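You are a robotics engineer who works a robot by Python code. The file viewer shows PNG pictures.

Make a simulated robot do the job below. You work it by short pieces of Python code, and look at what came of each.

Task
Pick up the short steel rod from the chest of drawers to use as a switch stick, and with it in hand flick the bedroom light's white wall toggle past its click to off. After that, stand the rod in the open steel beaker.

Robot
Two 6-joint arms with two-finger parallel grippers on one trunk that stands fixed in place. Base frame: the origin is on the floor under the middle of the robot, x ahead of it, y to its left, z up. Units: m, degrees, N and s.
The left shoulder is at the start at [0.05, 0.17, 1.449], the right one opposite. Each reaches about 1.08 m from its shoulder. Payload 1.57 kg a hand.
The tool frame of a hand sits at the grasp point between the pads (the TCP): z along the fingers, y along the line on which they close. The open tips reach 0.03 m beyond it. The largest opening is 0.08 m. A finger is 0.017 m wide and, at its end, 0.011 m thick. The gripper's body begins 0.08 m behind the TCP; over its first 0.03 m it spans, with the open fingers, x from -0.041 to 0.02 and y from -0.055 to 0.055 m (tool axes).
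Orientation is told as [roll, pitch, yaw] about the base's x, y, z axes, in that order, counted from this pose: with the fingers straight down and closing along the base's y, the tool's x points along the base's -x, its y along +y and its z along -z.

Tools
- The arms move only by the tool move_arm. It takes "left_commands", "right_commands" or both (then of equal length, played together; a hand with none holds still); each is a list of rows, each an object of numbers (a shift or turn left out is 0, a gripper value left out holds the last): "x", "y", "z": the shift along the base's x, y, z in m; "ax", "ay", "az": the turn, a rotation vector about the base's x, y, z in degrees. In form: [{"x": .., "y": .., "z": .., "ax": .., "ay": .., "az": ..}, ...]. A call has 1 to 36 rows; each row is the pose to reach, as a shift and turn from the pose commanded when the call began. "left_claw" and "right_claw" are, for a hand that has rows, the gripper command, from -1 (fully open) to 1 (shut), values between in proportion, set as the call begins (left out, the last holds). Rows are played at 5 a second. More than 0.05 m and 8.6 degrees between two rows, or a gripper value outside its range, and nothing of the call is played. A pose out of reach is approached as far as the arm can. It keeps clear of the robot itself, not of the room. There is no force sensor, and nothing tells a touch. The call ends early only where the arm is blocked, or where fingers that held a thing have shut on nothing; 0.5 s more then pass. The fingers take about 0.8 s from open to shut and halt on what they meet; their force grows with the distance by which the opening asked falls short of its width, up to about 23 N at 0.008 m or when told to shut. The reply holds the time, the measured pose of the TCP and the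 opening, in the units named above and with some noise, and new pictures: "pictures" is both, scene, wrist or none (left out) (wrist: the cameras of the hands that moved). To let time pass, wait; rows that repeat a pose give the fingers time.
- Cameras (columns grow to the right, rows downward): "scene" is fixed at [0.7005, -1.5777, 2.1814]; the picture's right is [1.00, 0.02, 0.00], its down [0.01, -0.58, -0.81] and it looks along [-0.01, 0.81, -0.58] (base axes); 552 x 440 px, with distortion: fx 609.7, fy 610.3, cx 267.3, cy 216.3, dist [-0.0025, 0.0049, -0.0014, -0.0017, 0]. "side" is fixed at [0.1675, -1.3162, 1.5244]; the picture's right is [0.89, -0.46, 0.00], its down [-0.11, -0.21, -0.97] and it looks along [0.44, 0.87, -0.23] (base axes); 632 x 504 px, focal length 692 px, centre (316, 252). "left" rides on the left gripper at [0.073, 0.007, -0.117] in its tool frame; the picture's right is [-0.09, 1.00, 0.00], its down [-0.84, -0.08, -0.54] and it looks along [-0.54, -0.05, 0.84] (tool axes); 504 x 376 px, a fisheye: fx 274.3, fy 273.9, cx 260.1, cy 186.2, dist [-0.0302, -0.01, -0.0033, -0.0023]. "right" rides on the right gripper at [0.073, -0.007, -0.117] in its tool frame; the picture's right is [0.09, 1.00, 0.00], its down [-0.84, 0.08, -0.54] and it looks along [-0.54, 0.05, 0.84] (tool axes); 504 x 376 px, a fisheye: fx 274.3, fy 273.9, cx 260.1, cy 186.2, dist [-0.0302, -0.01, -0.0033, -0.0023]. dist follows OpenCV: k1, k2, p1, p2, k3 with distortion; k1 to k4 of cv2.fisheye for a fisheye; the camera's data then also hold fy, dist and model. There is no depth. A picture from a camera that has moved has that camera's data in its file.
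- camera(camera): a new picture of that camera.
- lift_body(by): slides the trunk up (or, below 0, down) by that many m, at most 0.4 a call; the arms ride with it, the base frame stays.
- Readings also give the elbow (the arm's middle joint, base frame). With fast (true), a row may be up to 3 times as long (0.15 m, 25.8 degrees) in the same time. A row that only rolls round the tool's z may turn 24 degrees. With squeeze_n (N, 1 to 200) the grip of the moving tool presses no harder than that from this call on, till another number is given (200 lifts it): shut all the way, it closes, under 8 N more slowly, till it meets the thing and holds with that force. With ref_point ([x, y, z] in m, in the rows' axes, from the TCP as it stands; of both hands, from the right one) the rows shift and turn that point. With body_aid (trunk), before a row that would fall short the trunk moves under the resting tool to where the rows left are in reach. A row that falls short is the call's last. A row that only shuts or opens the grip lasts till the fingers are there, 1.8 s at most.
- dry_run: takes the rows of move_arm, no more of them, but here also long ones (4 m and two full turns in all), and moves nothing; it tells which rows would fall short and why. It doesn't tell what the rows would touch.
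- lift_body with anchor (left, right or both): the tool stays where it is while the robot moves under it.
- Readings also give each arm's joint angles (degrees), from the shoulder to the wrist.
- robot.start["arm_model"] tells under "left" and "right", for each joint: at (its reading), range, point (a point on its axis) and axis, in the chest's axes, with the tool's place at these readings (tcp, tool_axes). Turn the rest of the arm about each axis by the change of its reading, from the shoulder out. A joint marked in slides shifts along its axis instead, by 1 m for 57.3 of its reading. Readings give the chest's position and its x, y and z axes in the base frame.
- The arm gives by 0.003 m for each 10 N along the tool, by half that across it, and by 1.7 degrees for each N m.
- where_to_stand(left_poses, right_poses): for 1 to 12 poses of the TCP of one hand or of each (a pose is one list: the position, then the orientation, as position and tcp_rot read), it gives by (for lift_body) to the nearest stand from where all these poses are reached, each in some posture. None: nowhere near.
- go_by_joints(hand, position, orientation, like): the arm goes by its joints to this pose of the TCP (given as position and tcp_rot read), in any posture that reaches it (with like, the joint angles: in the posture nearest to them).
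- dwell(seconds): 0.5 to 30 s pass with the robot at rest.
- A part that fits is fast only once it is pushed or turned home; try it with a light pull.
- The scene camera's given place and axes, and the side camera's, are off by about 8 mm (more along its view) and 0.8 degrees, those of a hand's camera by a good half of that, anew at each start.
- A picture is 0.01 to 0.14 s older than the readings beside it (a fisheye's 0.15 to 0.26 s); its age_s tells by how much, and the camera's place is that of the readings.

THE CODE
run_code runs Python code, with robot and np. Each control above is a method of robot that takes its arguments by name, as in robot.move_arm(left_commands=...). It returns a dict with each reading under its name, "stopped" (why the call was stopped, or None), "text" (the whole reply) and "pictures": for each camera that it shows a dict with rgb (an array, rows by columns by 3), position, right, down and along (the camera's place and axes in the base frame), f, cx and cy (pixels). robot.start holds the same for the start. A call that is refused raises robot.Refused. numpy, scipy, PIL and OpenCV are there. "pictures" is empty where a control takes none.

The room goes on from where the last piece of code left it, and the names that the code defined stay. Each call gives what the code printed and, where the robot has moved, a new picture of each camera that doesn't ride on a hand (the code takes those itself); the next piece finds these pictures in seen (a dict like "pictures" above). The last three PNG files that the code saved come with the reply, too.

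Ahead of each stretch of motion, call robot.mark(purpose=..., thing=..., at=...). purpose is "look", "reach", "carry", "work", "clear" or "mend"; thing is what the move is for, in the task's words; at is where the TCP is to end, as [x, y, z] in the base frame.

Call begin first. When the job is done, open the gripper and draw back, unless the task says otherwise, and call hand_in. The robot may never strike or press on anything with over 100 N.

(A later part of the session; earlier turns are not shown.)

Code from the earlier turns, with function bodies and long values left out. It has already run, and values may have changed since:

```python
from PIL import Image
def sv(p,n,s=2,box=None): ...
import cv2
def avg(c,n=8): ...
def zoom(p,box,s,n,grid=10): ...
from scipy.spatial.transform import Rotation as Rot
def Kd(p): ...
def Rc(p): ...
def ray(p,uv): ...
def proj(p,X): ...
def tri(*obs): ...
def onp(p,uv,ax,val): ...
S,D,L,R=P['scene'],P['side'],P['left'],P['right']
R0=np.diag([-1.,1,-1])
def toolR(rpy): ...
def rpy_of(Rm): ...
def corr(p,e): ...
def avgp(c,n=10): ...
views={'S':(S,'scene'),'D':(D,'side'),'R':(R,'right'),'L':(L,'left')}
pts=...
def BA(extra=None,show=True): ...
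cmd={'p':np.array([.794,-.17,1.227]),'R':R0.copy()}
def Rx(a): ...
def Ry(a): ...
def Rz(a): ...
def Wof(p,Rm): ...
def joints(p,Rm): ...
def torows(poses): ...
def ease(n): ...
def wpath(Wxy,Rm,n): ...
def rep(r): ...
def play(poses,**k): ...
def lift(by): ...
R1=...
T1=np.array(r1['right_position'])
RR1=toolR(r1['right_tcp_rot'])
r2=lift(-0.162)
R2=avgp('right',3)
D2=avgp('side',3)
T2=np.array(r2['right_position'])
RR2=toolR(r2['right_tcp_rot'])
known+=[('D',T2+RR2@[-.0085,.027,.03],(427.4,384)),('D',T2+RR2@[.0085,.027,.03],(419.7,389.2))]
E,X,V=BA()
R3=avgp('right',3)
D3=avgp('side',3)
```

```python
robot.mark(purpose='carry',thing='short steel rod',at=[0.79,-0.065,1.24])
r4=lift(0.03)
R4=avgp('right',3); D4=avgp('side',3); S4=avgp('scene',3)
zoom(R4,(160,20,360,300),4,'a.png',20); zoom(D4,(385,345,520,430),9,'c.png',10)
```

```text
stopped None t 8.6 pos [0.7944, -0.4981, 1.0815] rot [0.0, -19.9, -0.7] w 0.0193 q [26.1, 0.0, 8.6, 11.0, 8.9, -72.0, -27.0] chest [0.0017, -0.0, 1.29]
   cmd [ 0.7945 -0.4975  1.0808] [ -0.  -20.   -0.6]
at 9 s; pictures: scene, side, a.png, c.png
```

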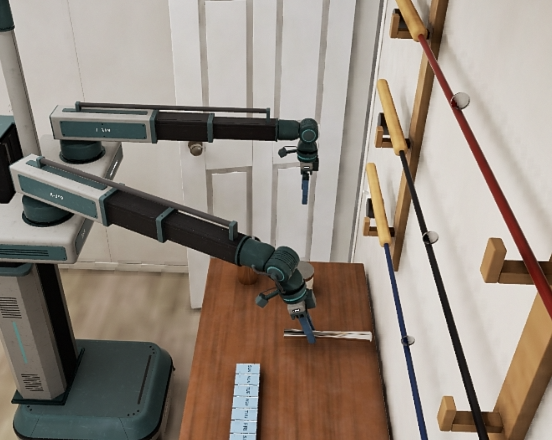

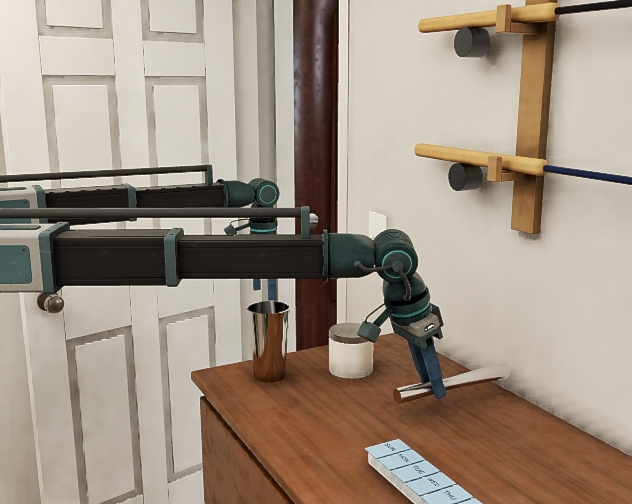

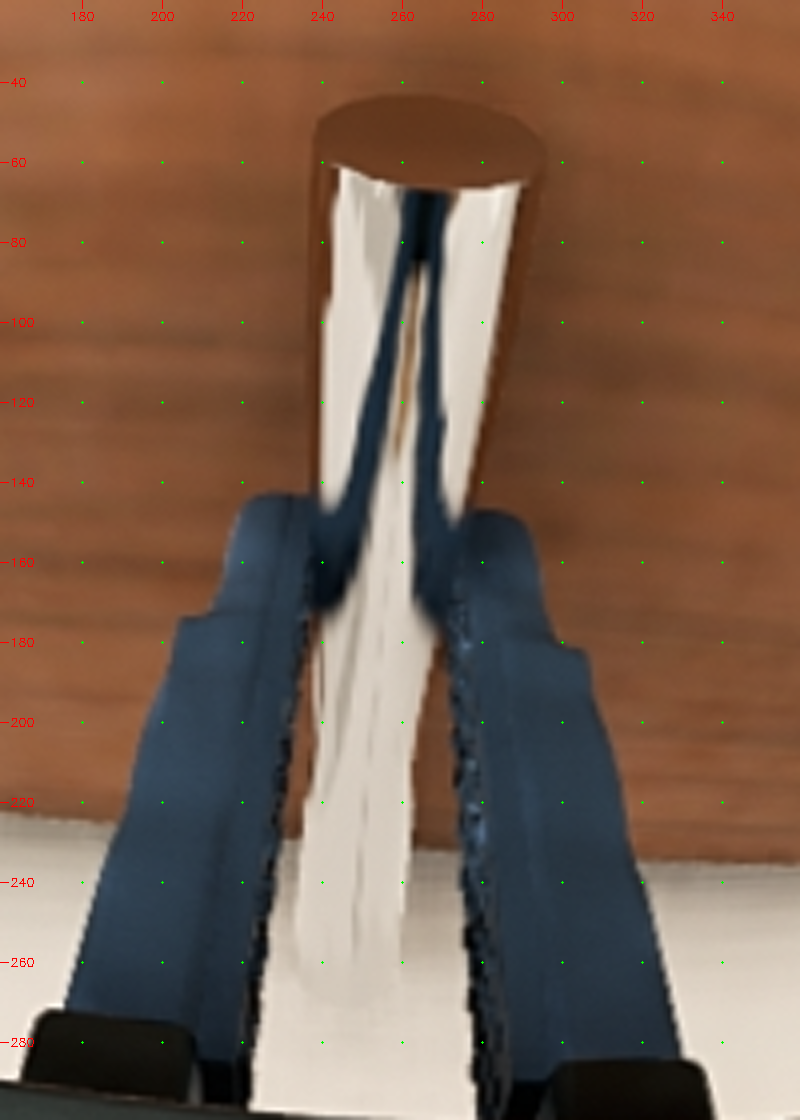

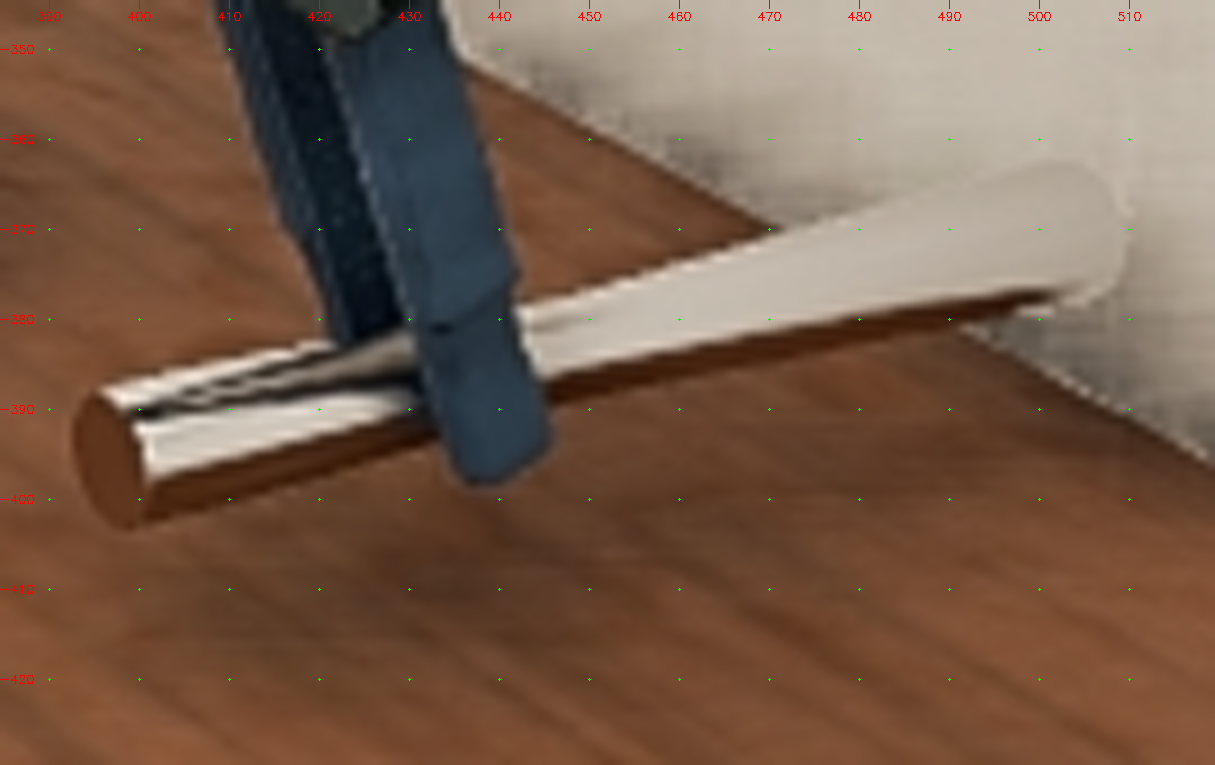

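```python
Tg=np.array([.7941,-.498,1.0508]); Rgm=toolR([0,-20.1,-.6])
c3=corr(R3,E['right'])
print(onp(c3,(266.7,55),2,1.0303),onp(c3,(246,260.5),2,1.0313))
a_t=Rgm.T@(np.array([.7325,-.4977,1.0303])-Tg); b_t=Rgm.T@(np.array([.9506,-.4975,1.0313])-Tg); print(a_t,b_t)
for n,uv in dict(nb=(384.5,267),fb=(367.7,260.5),nt=(385.7,216),ft=(368.7,210.8),base=(376.8,239.2)).items(): print(n,onp(V['D'],uv,0,.9745))
print('tip',onp(V['D'],(370,236.3),1,-.05),onp(V['S'],(363.5,190.8),1,-.05))
Rbase=Ry(-20)@R0
def flickR(phi): return Rx(phi)@Rz(-0.6)@Rbase
tipw=np.array([.950,-.05,1.231]); Rf=flickR(60); pf=tipw-Rf@b_t; Wf=Wof(pf,Rf); print(pf,Wf,joints(pf,Rf))
by=Wf[2]-Wof(cmd['p'],cmd['R'])[2]; print(by)
lift(by)
path=wpath(Wf,Rf,16)
print([ (p+Rm@b_t).round(3).tolist() for p,Rm in path[::2]])
d=robot.dry_run(right_commands=torows(path)); print(d['text'])
if 'short' not in d['text']:
    r5=play(path)
    R5=avgp('right',3); D5=avgp('side',3); S5=avgp('scene',3); L5=avgp('left',3)
    zoom(R5,(160,20,360,300),4,'a.png',20); zoom(D5,(320,195,400,275),12,'b.png',10); zoom(S5,(330,160,390,220),14,'c.png',10)
```

```text
[ 0.7334 -0.4989  1.0303] [ 0.9531 -0.4983  1.0313]
[ 0.06489301 -0.00034508 -0.00191792] [-0.14025391  0.00213881  0.07209033]
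nb [ 0.9745 -0.0842  1.1407]
fb [ 0.9745 -0.0139  1.1396]
nt [ 0.9745 -0.0845  1.2544]
ft [ 0.9745 -0.0148  1.2548]
base [ 0.9745 -0.0507  1.1966]
tip [ 0.9571 -0.05    1.2048] [ 0.9593 -0.05    1.2058]
[ 0.79353427 -0.06737418  1.24045322] [ 0.71829396 -0.2460157   1.34450179] [  6.443   0.672  60.772 -75.598  -2.704]
0.057001788850729485
stopped None t 9.8 pos [0.7941, -0.4976, 1.1381] rot [0.0, -20.0, -0.6] w 0.0193 q [26.1, 0.0, 8.6, 11.0, 9.0, -71.9, -27.0] chest [0.0029, -0.0006, 1.3466]
   cmd [ 0.7945 -0.4975  1.1378] [ -0.  -20.   -0.6]
[[0.951, -0.483, 1.118], [0.951, -0.438, 1.12], [0.951, -0.374, 1.126], [0.951, -0.298, 1.139], [0.95, -0.22, 1.159], [0.95, -0.15, 1.183], [0.95, -0.096, 1.207], [0.95, -0.06, 1.225]]
every row is in reach
stopped None t 14.4 pos [0.7929, -0.0697, 1.2404] rot [61.2, -9.5, -17.8] w 0.0193 q [6.7, 0.0, 6.7, 8.8, 60.8, -75.7, -2.9] chest [0.0025, 0.001, 1.3452]
   cmd [ 0.7935 -0.0674  1.2405] [ 61.4  -9.4 -17.8]
at 14 s; pictures: scene, side, a.png, b.png, c.png
```

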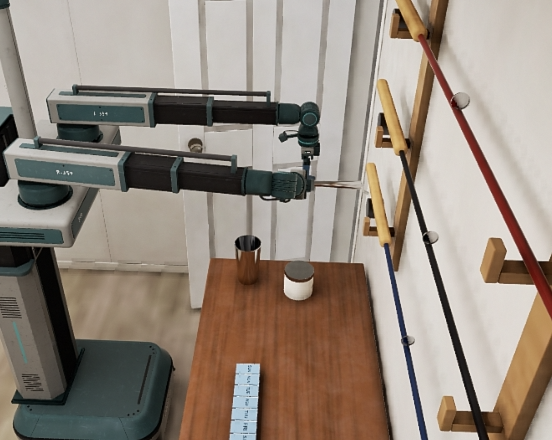

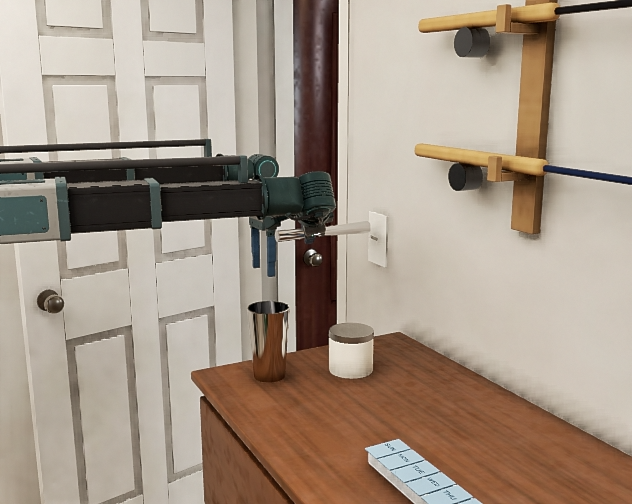

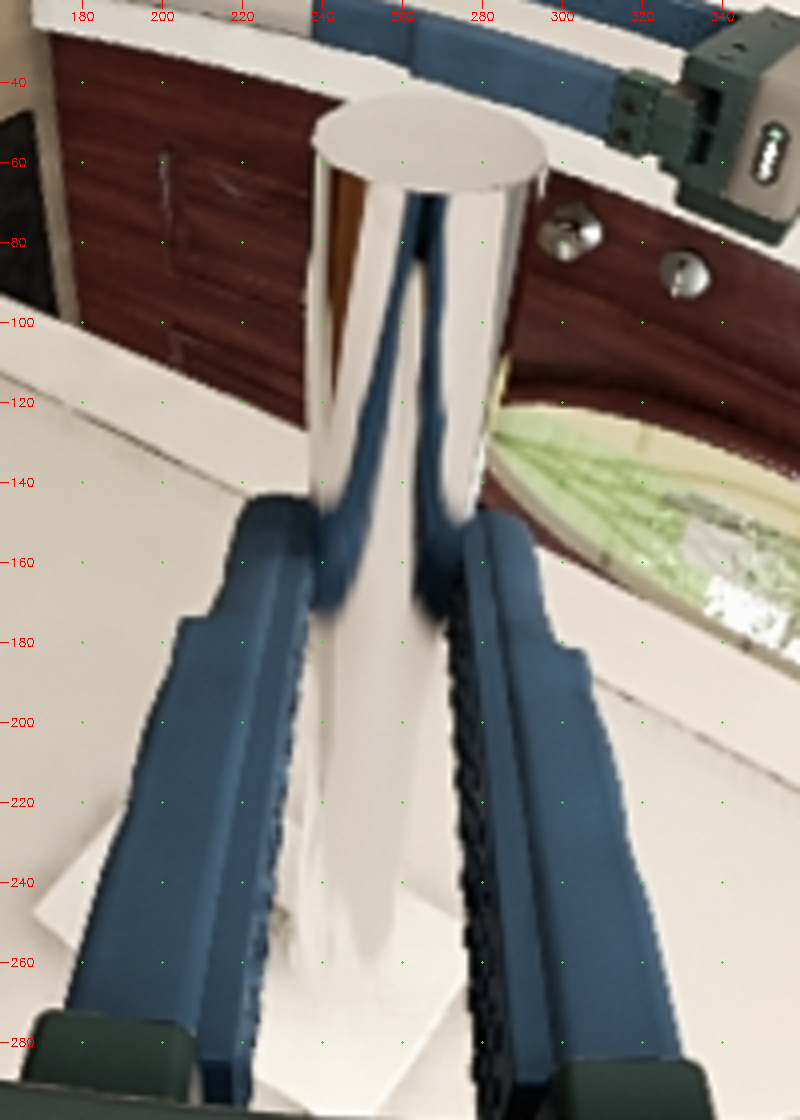

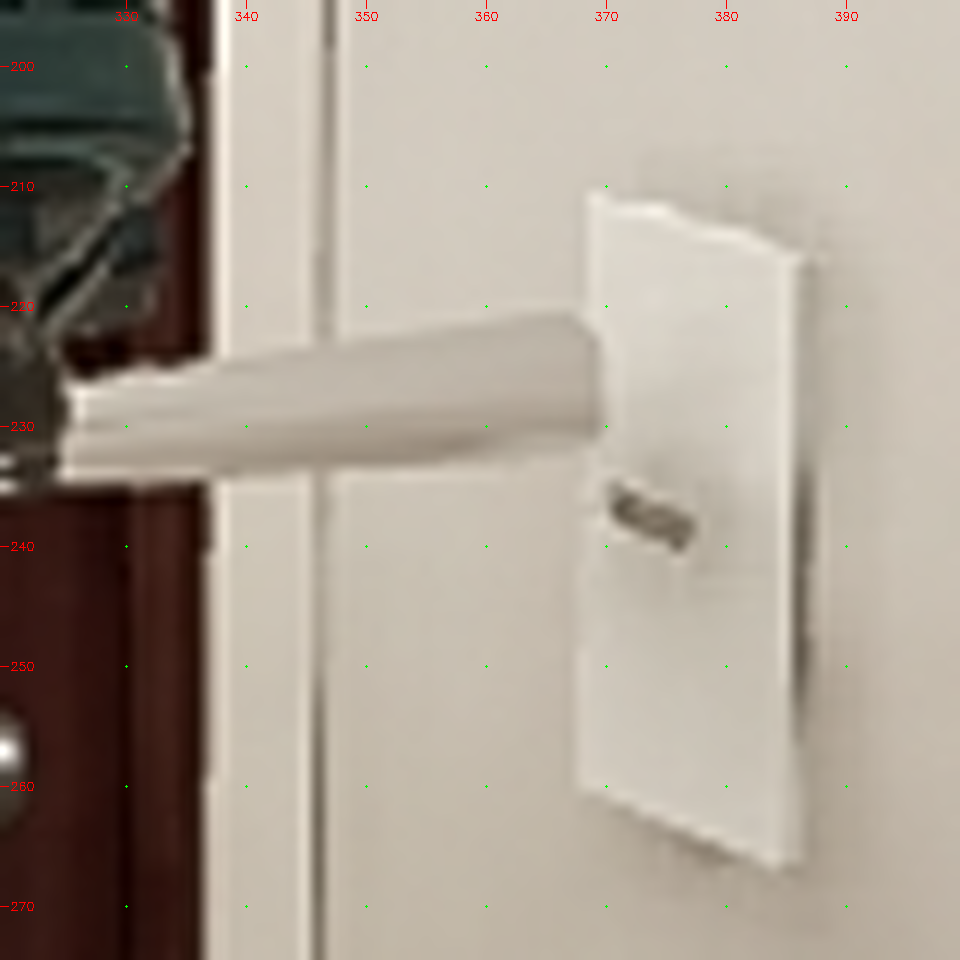

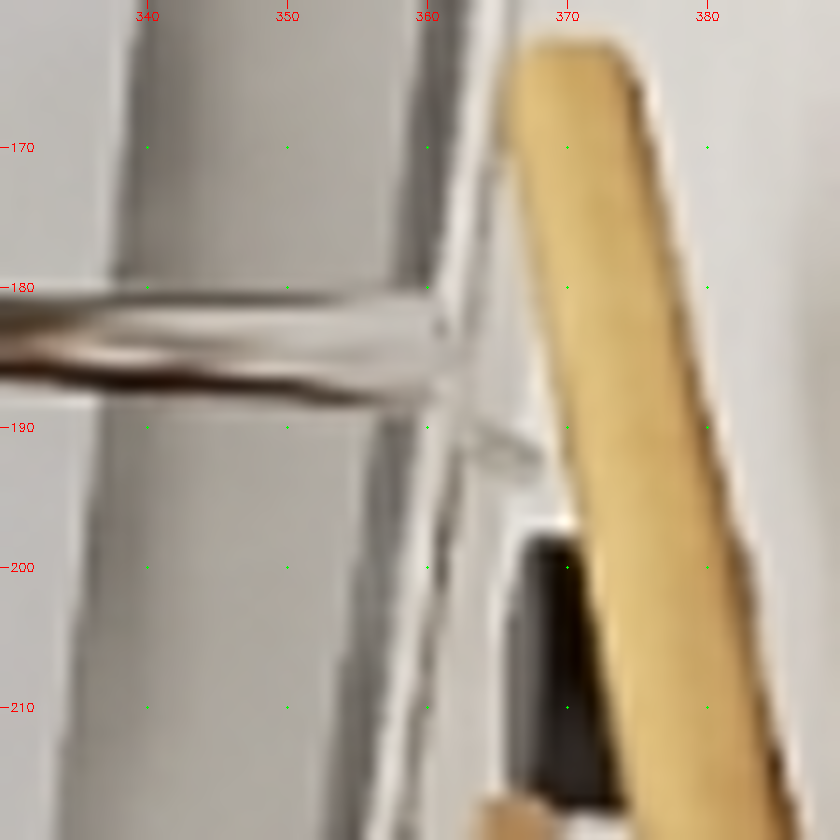

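```python
T5=np.array(r5['right_position']);RR5=toolR(r5['right_tcp_rot'])
tip5=T5+RR5@b_t; print('tip',tip5,'near',T5+RR5@a_t)
def stretch(p,lo,hi):
    g=p['rgb'].astype(float).mean(2); g=np.clip((g-lo)/(hi-lo),0,1)*255; return np.dstack([g]*3).astype(np.uint8)
def circ(c,ax,r,n=24):
    ax=np.array(ax,float); ax/=np.linalg.norm(ax); u=np.cross(ax,[0,1,.1]);u/=np.linalg.norm(u);v=np.cross(ax,u)
    t=np.linspace(0,2*np.pi,n,endpoint=False); return c+r*(np.outer(np.cos(t),u)+np.outer(np.sin(t),v))
def over(a,cam,box,s,n,sets):
    zoom(a,box,s,n,10); im=np.array(Image.open(n))
    for Xs,col in sets:
        for u in np.atleast_2d(proj(cam,Xs)):
            cv2.circle(im,(int((u[0]-box[0]+.5)*s),int((u[1]-box[1]+.5)*s)),2,col,-1)
    Image.fromarray(im).save(n)
plate=np.array([[.9745,y,z] for y in(-.0845,-.0145) for z in (1.140,1.2545)])
sets=[(circ(tip5,RR5@(b_t-a_t),.0138),(255,0,0)),(plate,(0,0,255)),(np.array([[.958,-.05,1.205],[.9745,-.05,1.197]]),(255,0,255))]
c5=corr(R5,E['right'])
over(stretch(R5,170,245),c5,(160,205,290,305),8,'a.png',sets)
over(stretch(D5,130,230),V['D'],(340,200,400,275),13,'b.png',sets)
over(stretch(S5,130,230),V['S'],(340,165,385,210),20,'c.png',sets)
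```

```text
tip [ 0.94939833 -0.05251451  1.23114363] near [ 0.73129855 -0.05186173  1.23030261]
at 14 s; pictures: a.png, b.png, c.png
```

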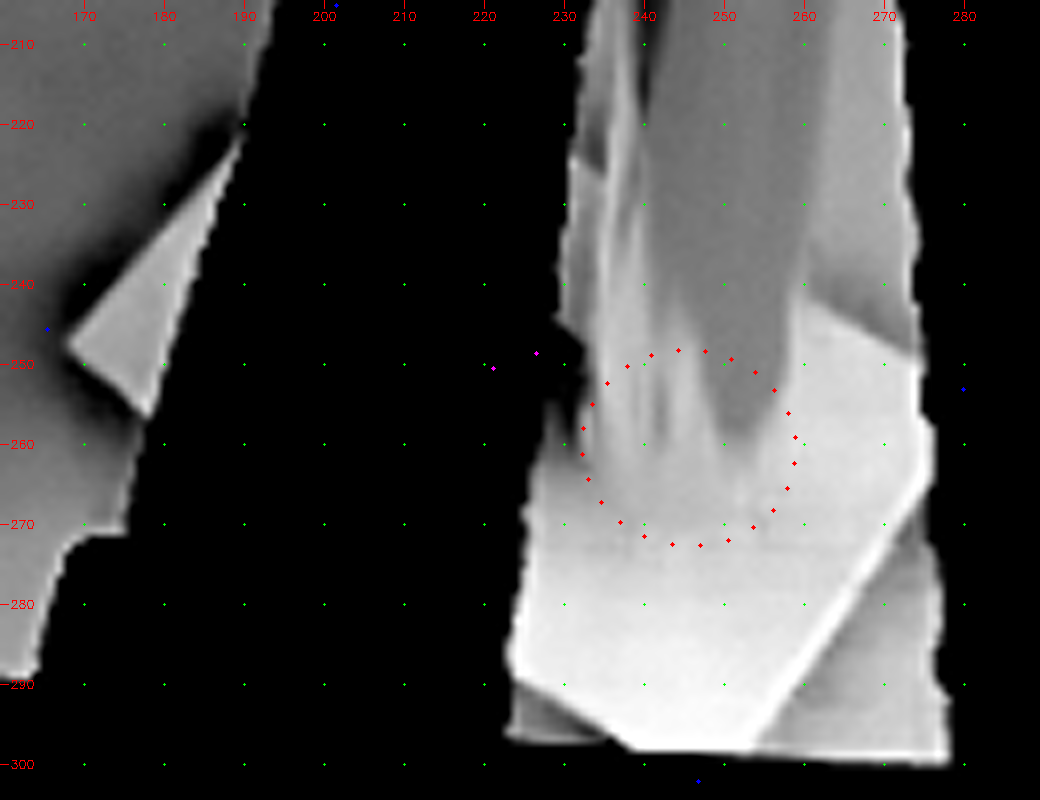

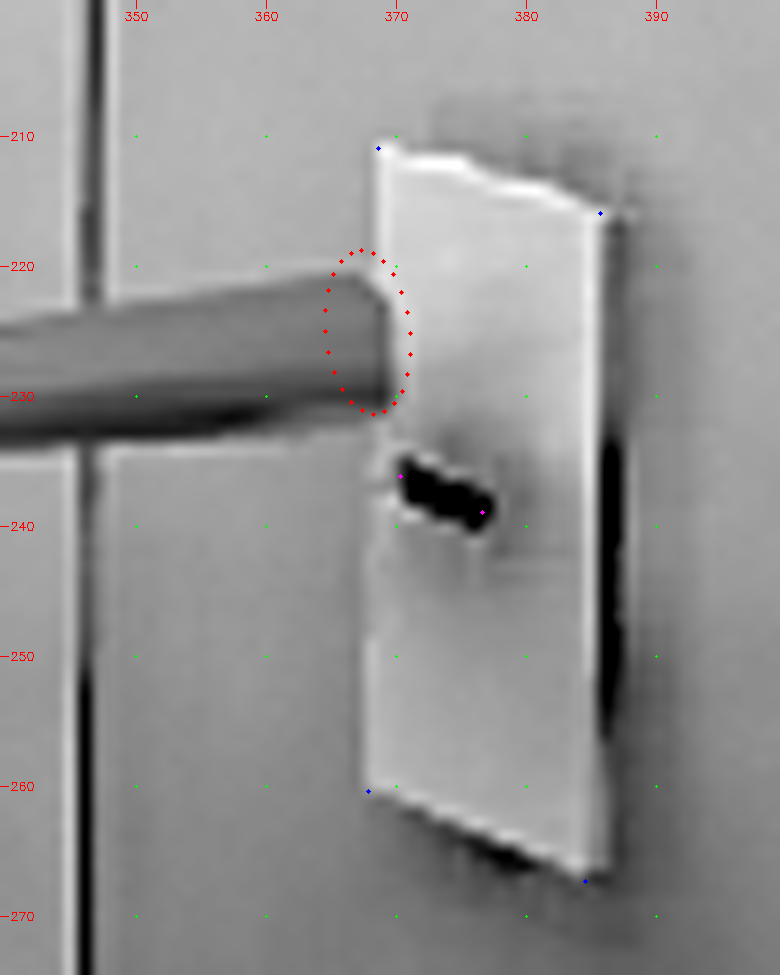

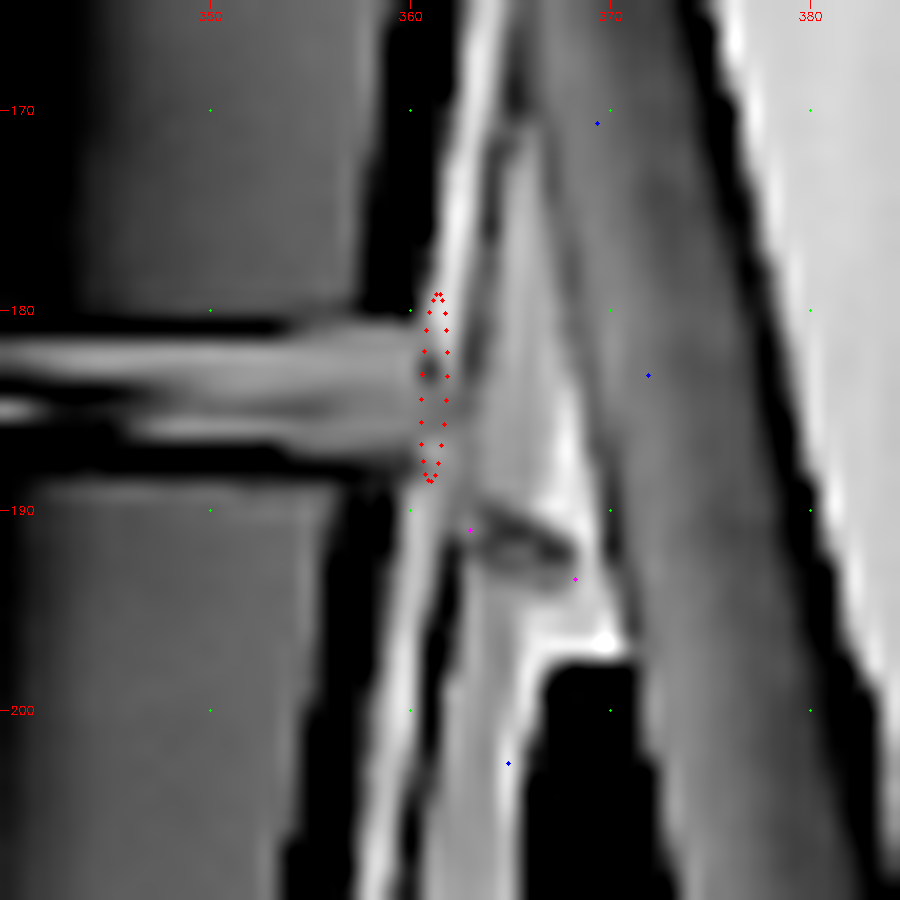

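```python
from scipy.optimize import brentq
def tippose(t):
    Wz=Wof(cmd['p'],cmd['R'])[2]
    f=lambda ph: Wof(t-flickR(ph)@b_t,flickR(ph))[2]-Wz
    ph=brentq(f,20,85); return t-flickR(ph)@b_t,flickR(ph)
t0=cmd['p']+cmd['R']@b_t; print(t0)
offs=[(.005,.0005,0),(.012,.001,0),(.0178,.001,-.001),(.019,.001,-.005),(.019,.001,-.010),(.019,.001,-.015),(.019,.001,-.0185),(.019,.001,-.020)]
path=[tippose(t0+o) for o in offs]
d=robot.dry_run(right_commands=torows(path)); print(d['text'])
if 'short' not in d['text']:
    robot.mark(purpose='work',thing='white wall toggle',at=path[-1][0].round(3).tolist())
    r6=play(path)
    R6=avgp('right',3); D6=avgp('side',3); S6=avgp('scene',3)
    zoom(R6,(160,20,360,300),4,'a.png',20); zoom(D6,(320,195,400,275),12,'b.png',10); zoom(S6,(330,160,390,220),14,'c.png',10)
    print(np.array(r6['right_position'])+toolR(r6['right_tcp_rot'])@b_t)
```

```text
[ 0.95  -0.05   1.231]
every row is in reach
stopped None t 16.2 pos [0.8116, -0.0663, 1.2236] rot [55.6, -11.1, -16.8] w 0.0193 q [5.2, 0.0, 7.2, 9.2, 54.9, -74.2, -2.6] chest [0.0024, 0.001, 1.3452]
   cmd [ 0.8125 -0.0653  1.2222] [ 55.5 -11.1 -16.7]
[ 0.9680789  -0.05014689  1.21236697]
at 16 s; pictures: scene, side, a.png, b.png, c.png
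```

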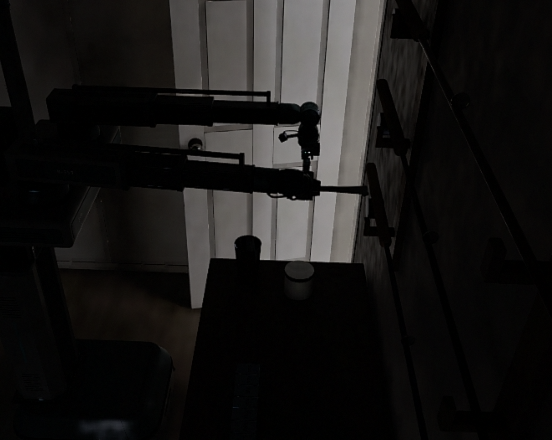

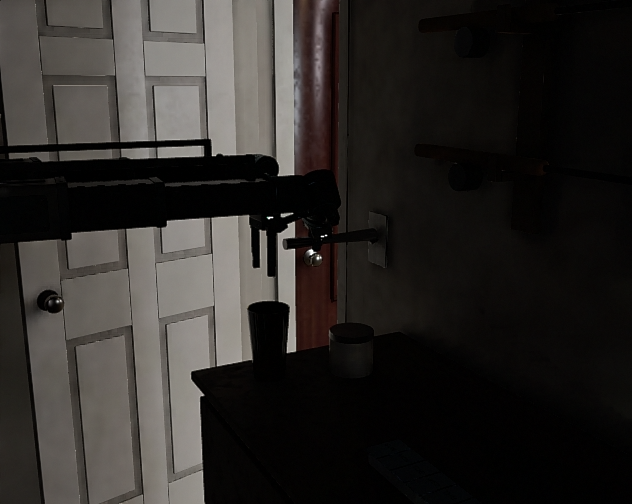

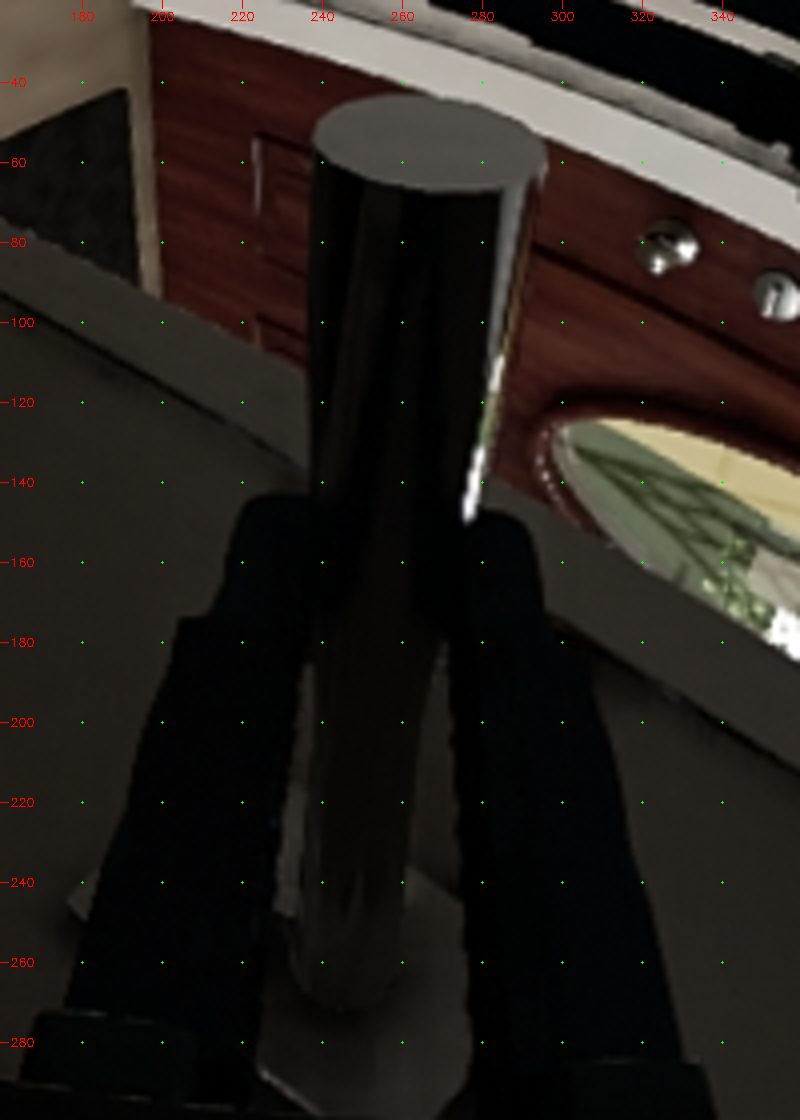

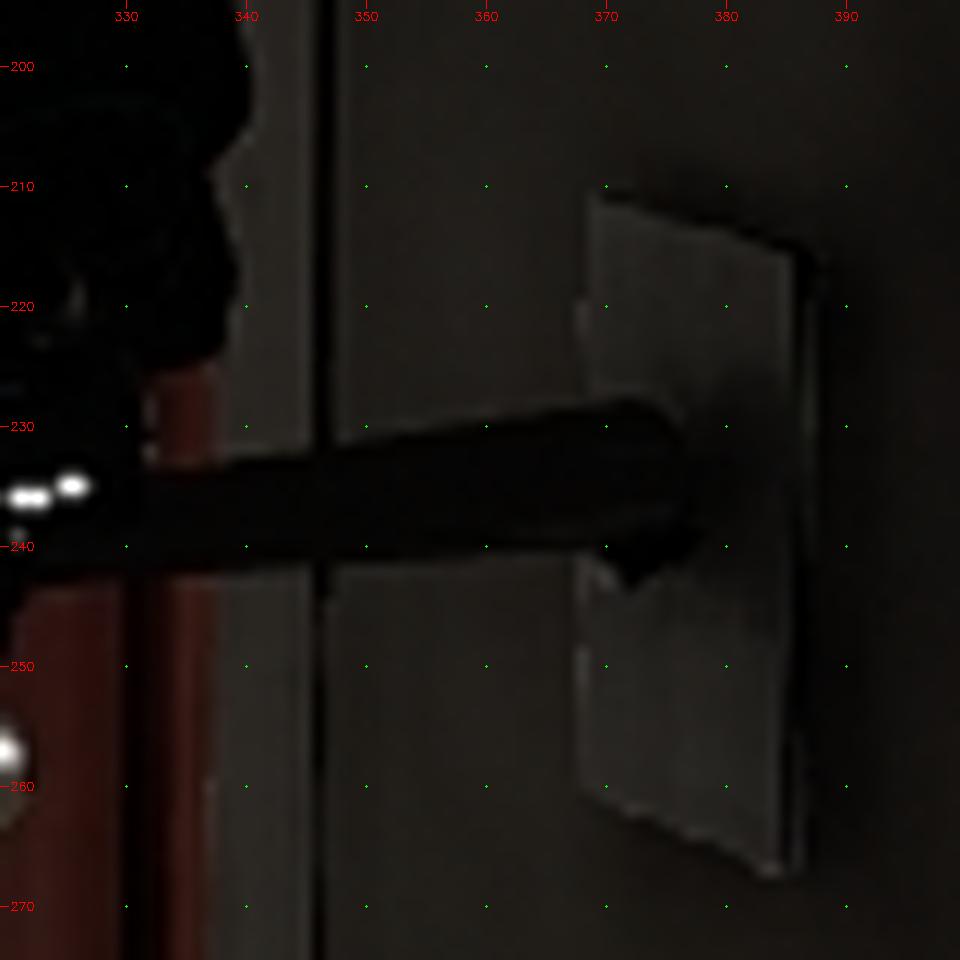

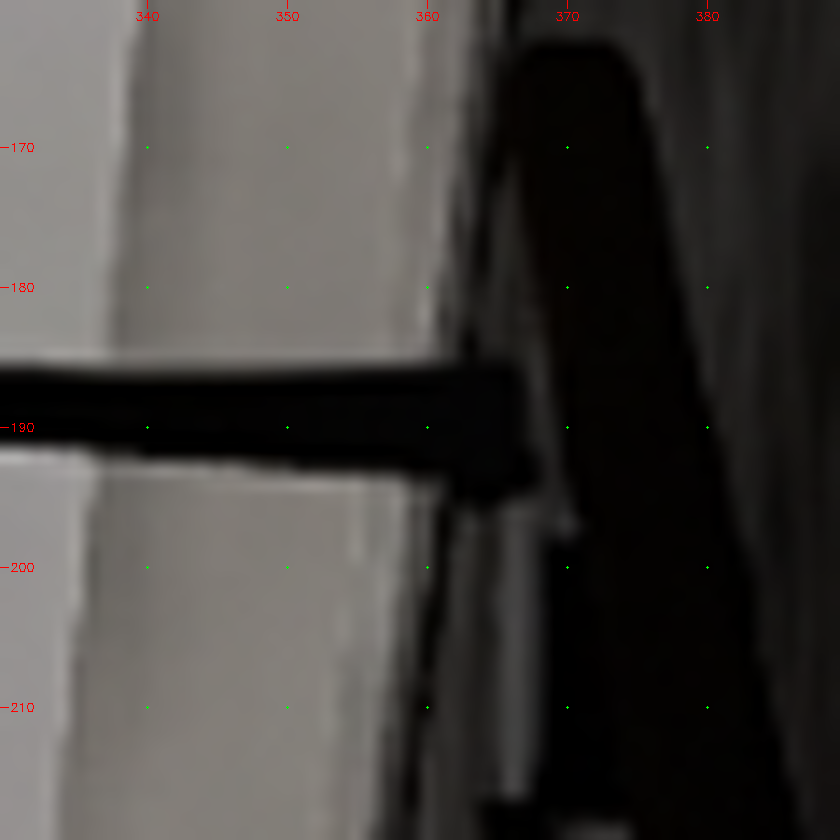

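```python
bt=np.array([.626,-.2467,1.1486])
sets=[(circ(bt,[0,0,1],.036),(255,0,0)),(circ(np.array([bt[0],bt[1],1.016]),[0,0,1],.029),(0,255,255))]
over(D['rgb'],V['D'],(235,290,305,390),10,'a.png',sets)
over(S['rgb'],V['S'],(220,225,275,295),14,'b.png',sets)
sv(L5,'c.png')
ax_t=(b_t-a_t)/np.linalg.norm(b_t-a_t)
def placeR(az):
    Rm=Rz(az-180)@Ry(90)@Rbase
    v=Rm@ax_t; k=np.cross(v,[0,0,-1.]); return Rot.from_rotvec(k).as_matrix()@Rm
Rp=placeR(65); ph=np.array([bt[0],bt[1],1.172])-Rp@b_t; Wp=Wof(ph,Rp); print(ph,Wp,joints(ph,Rp))
by=Wp[2]-Wof(cmd['p'],cmd['R'])[2]; print(by)
for p,Rm in wpath(Wp,Rp,20): print((p+Rm@b_t+[0,0,by]).round(3),(p+Rm@a_t+[0,0,by]).round(3),joints(p,Rm))
print(robot.dry_run(right_commands=torows(wpath(Wp,Rp,20)))['text'])
```

```text
[ 0.617132   -0.26487214  1.32840934] [ 0.53044677 -0.45278893  1.40306153] [ 30.454   0.557  70.074 -95.351  88.757]
0.05855973621216948
[ 0.964 -0.055  1.266] [ 0.746 -0.051  1.272] [  5.535   0.686  55.056 -74.711  -0.599]
[ 0.956 -0.064  1.261] [ 0.739 -0.055  1.276] [  6.129   0.68   55.54  -75.478   2.001]
[ 0.946 -0.075  1.254] [ 0.731 -0.06   1.281] [  6.89    0.673  56.159 -76.433   5.278]
[ 0.934 -0.087  1.247] [ 0.721 -0.065  1.288] [  7.818   0.666  56.909 -77.557   9.192]
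[ 0.919 -0.101  1.238] [ 0.711 -0.072  1.295] [  8.908   0.657  57.782 -78.824  13.691]
[ 0.902 -0.116  1.229] [ 0.701 -0.08   1.304] [ 10.154   0.648  58.763 -80.203  18.709]
[ 0.883 -0.131  1.219] [ 0.69  -0.09   1.313] [ 11.545   0.638  59.831 -81.66   24.167]
[ 0.861 -0.146  1.21 ] [ 0.68  -0.1    1.323] [ 13.065   0.628  60.962 -83.159  29.979]
[ 0.838 -0.16   1.201] [ 0.671 -0.112  1.333] [ 14.695   0.618  62.125 -84.665  36.046]
[ 0.813 -0.174  1.192] [ 0.663 -0.125  1.343] [ 16.408   0.608  63.288 -86.144  42.262]
[ 0.788 -0.187  1.185] [ 0.656 -0.139  1.352] [ 18.175   0.599  64.417 -87.568  48.515]
[ 0.763 -0.198  1.18 ] [ 0.65  -0.153  1.36 ] [ 19.96    0.591  65.482 -88.912  54.689]
[ 0.739 -0.208  1.175] [ 0.644 -0.168  1.368] [ 21.725   0.583  66.457 -90.156  60.668]
[ 0.715 -0.217  1.172] [ 0.64  -0.183  1.374] [ 23.431   0.577  67.324 -91.287  66.337]
[ 0.694 -0.225  1.171] [ 0.636 -0.197  1.379] [ 25.039   0.571  68.07  -92.295  71.591]
[ 0.675 -0.231  1.17 ] [ 0.633 -0.21   1.383] [ 26.51    0.567  68.694 -93.173  76.333]
[ 0.658 -0.237  1.17 ] [ 0.631 -0.222  1.386] [ 27.813   0.563  69.196 -93.919  80.478]
[ 0.645 -0.241  1.171] [ 0.629 -0.232  1.388] [ 28.917   0.56   69.586 -94.53   83.96 ]
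[ 0.634 -0.244  1.171] [ 0.627 -0.241  1.389] [ 29.802   0.558  69.875 -95.007  86.73 ]
[ 0.626 -0.247  1.172] [ 0.626 -0.247  1.39 ] [ 30.454   0.557  70.074 -95.351  88.757]
every row is in reach
at 16 s; pictures: scene, side, a.png, b.png, c.png
```

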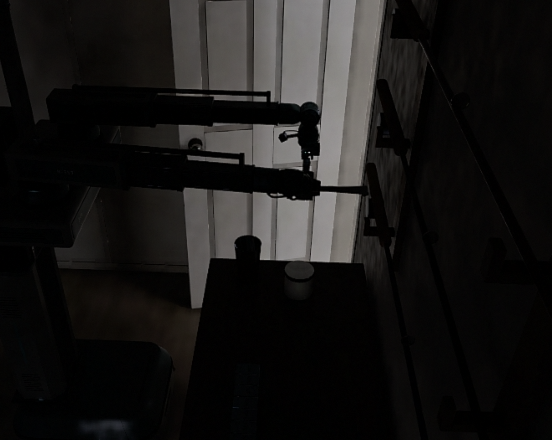

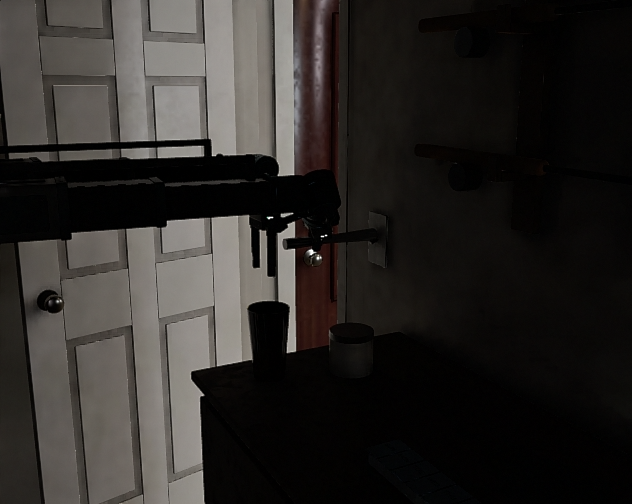

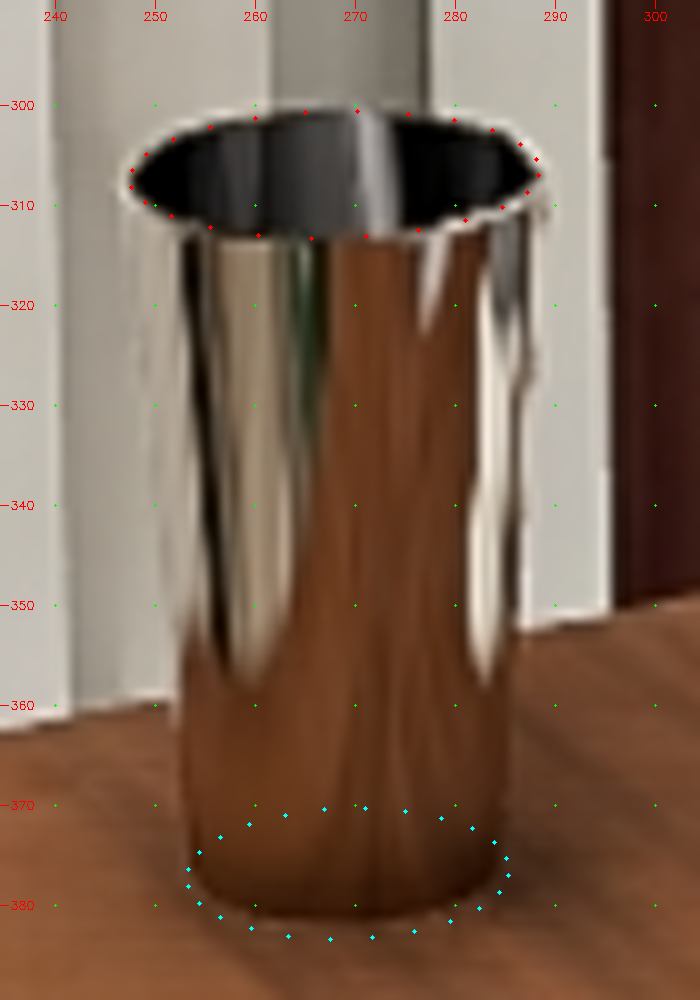

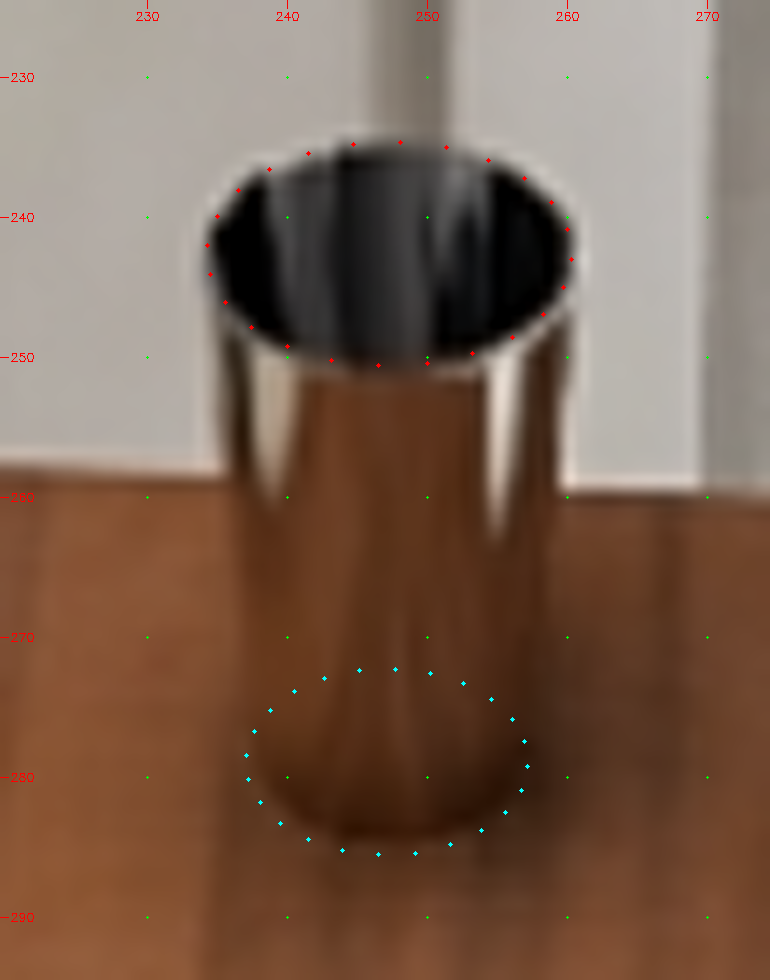

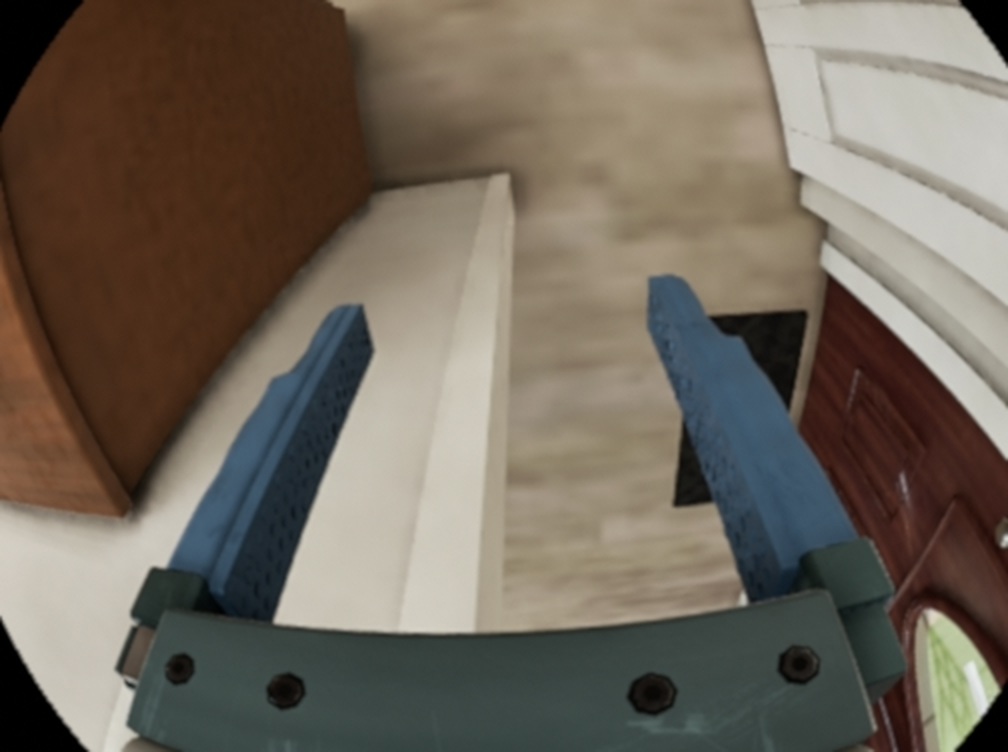

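```python
robot.mark(purpose='carry',thing='short steel rod',at=[0.617,-0.265,1.178])
lift(0.06)
r7=play(wpath(Wp,Rp,18))
def gam(p,g=.45,k=1.6):
    return (np.clip((p['rgb'].astype(float)/255*k),0,1)**g*255).astype(np.uint8)
R7=avgp('right',8); D7=avgp('side',6); S7=avgp('scene',6)
T7=np.array(r7['right_position']);RR7=toolR(r7['right_tcp_rot']); print(T7+RR7@b_t,T7+RR7@a_t)
sets=[(circ(bt,[0,0,1],.036),(255,0,0)),(circ(T7+RR7@b_t,[0,0,1],.0135,12),(0,255,255)),(circ(T7+RR7@a_t,[0,0,1],.012,12),(0,255,255))]
c7=corr(R7,E['right'])
over(gam(R7,.4,3),c7,(160,20,360,320),4,'a.png',sets)
over(gam(D7),V['D'],(220,150,400,390),5,'b.png',sets)
over(gam(S7),V['S'],(200,160,300,300),7,'c.png',sets)
```

```text
stopped None t 17.5 pos [0.8117, -0.0666, 1.2823] rot [55.5, -11.0, -16.8] w 0.0193 q [5.2, 0.0, 7.2, 9.2, 54.8, -74.3, -2.5] chest [0.0035, 0.0003, 1.4079]
   cmd [ 0.8125 -0.0653  1.2822] [ 55.5 -11.1 -16.7]
stopped None t 21.9 pos [0.6166, -0.266, 1.3292] rot [-1.8, 70.1, -116.6] w 0.0193 q [30.6, 0.0, 3.5, 5.4, 70.0, -95.4, 88.6] chest [0.0028, 0.0007, 1.407]
   cmd [ 0.6171 -0.2649  1.3298] [  -1.9   70.2 -116.8]
[ 0.62547589 -0.24799239  1.17277208] [ 0.62542403 -0.24774307  1.39087431]
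at 22 s; pictures: scene, side, a.png, b.png, c.png
```

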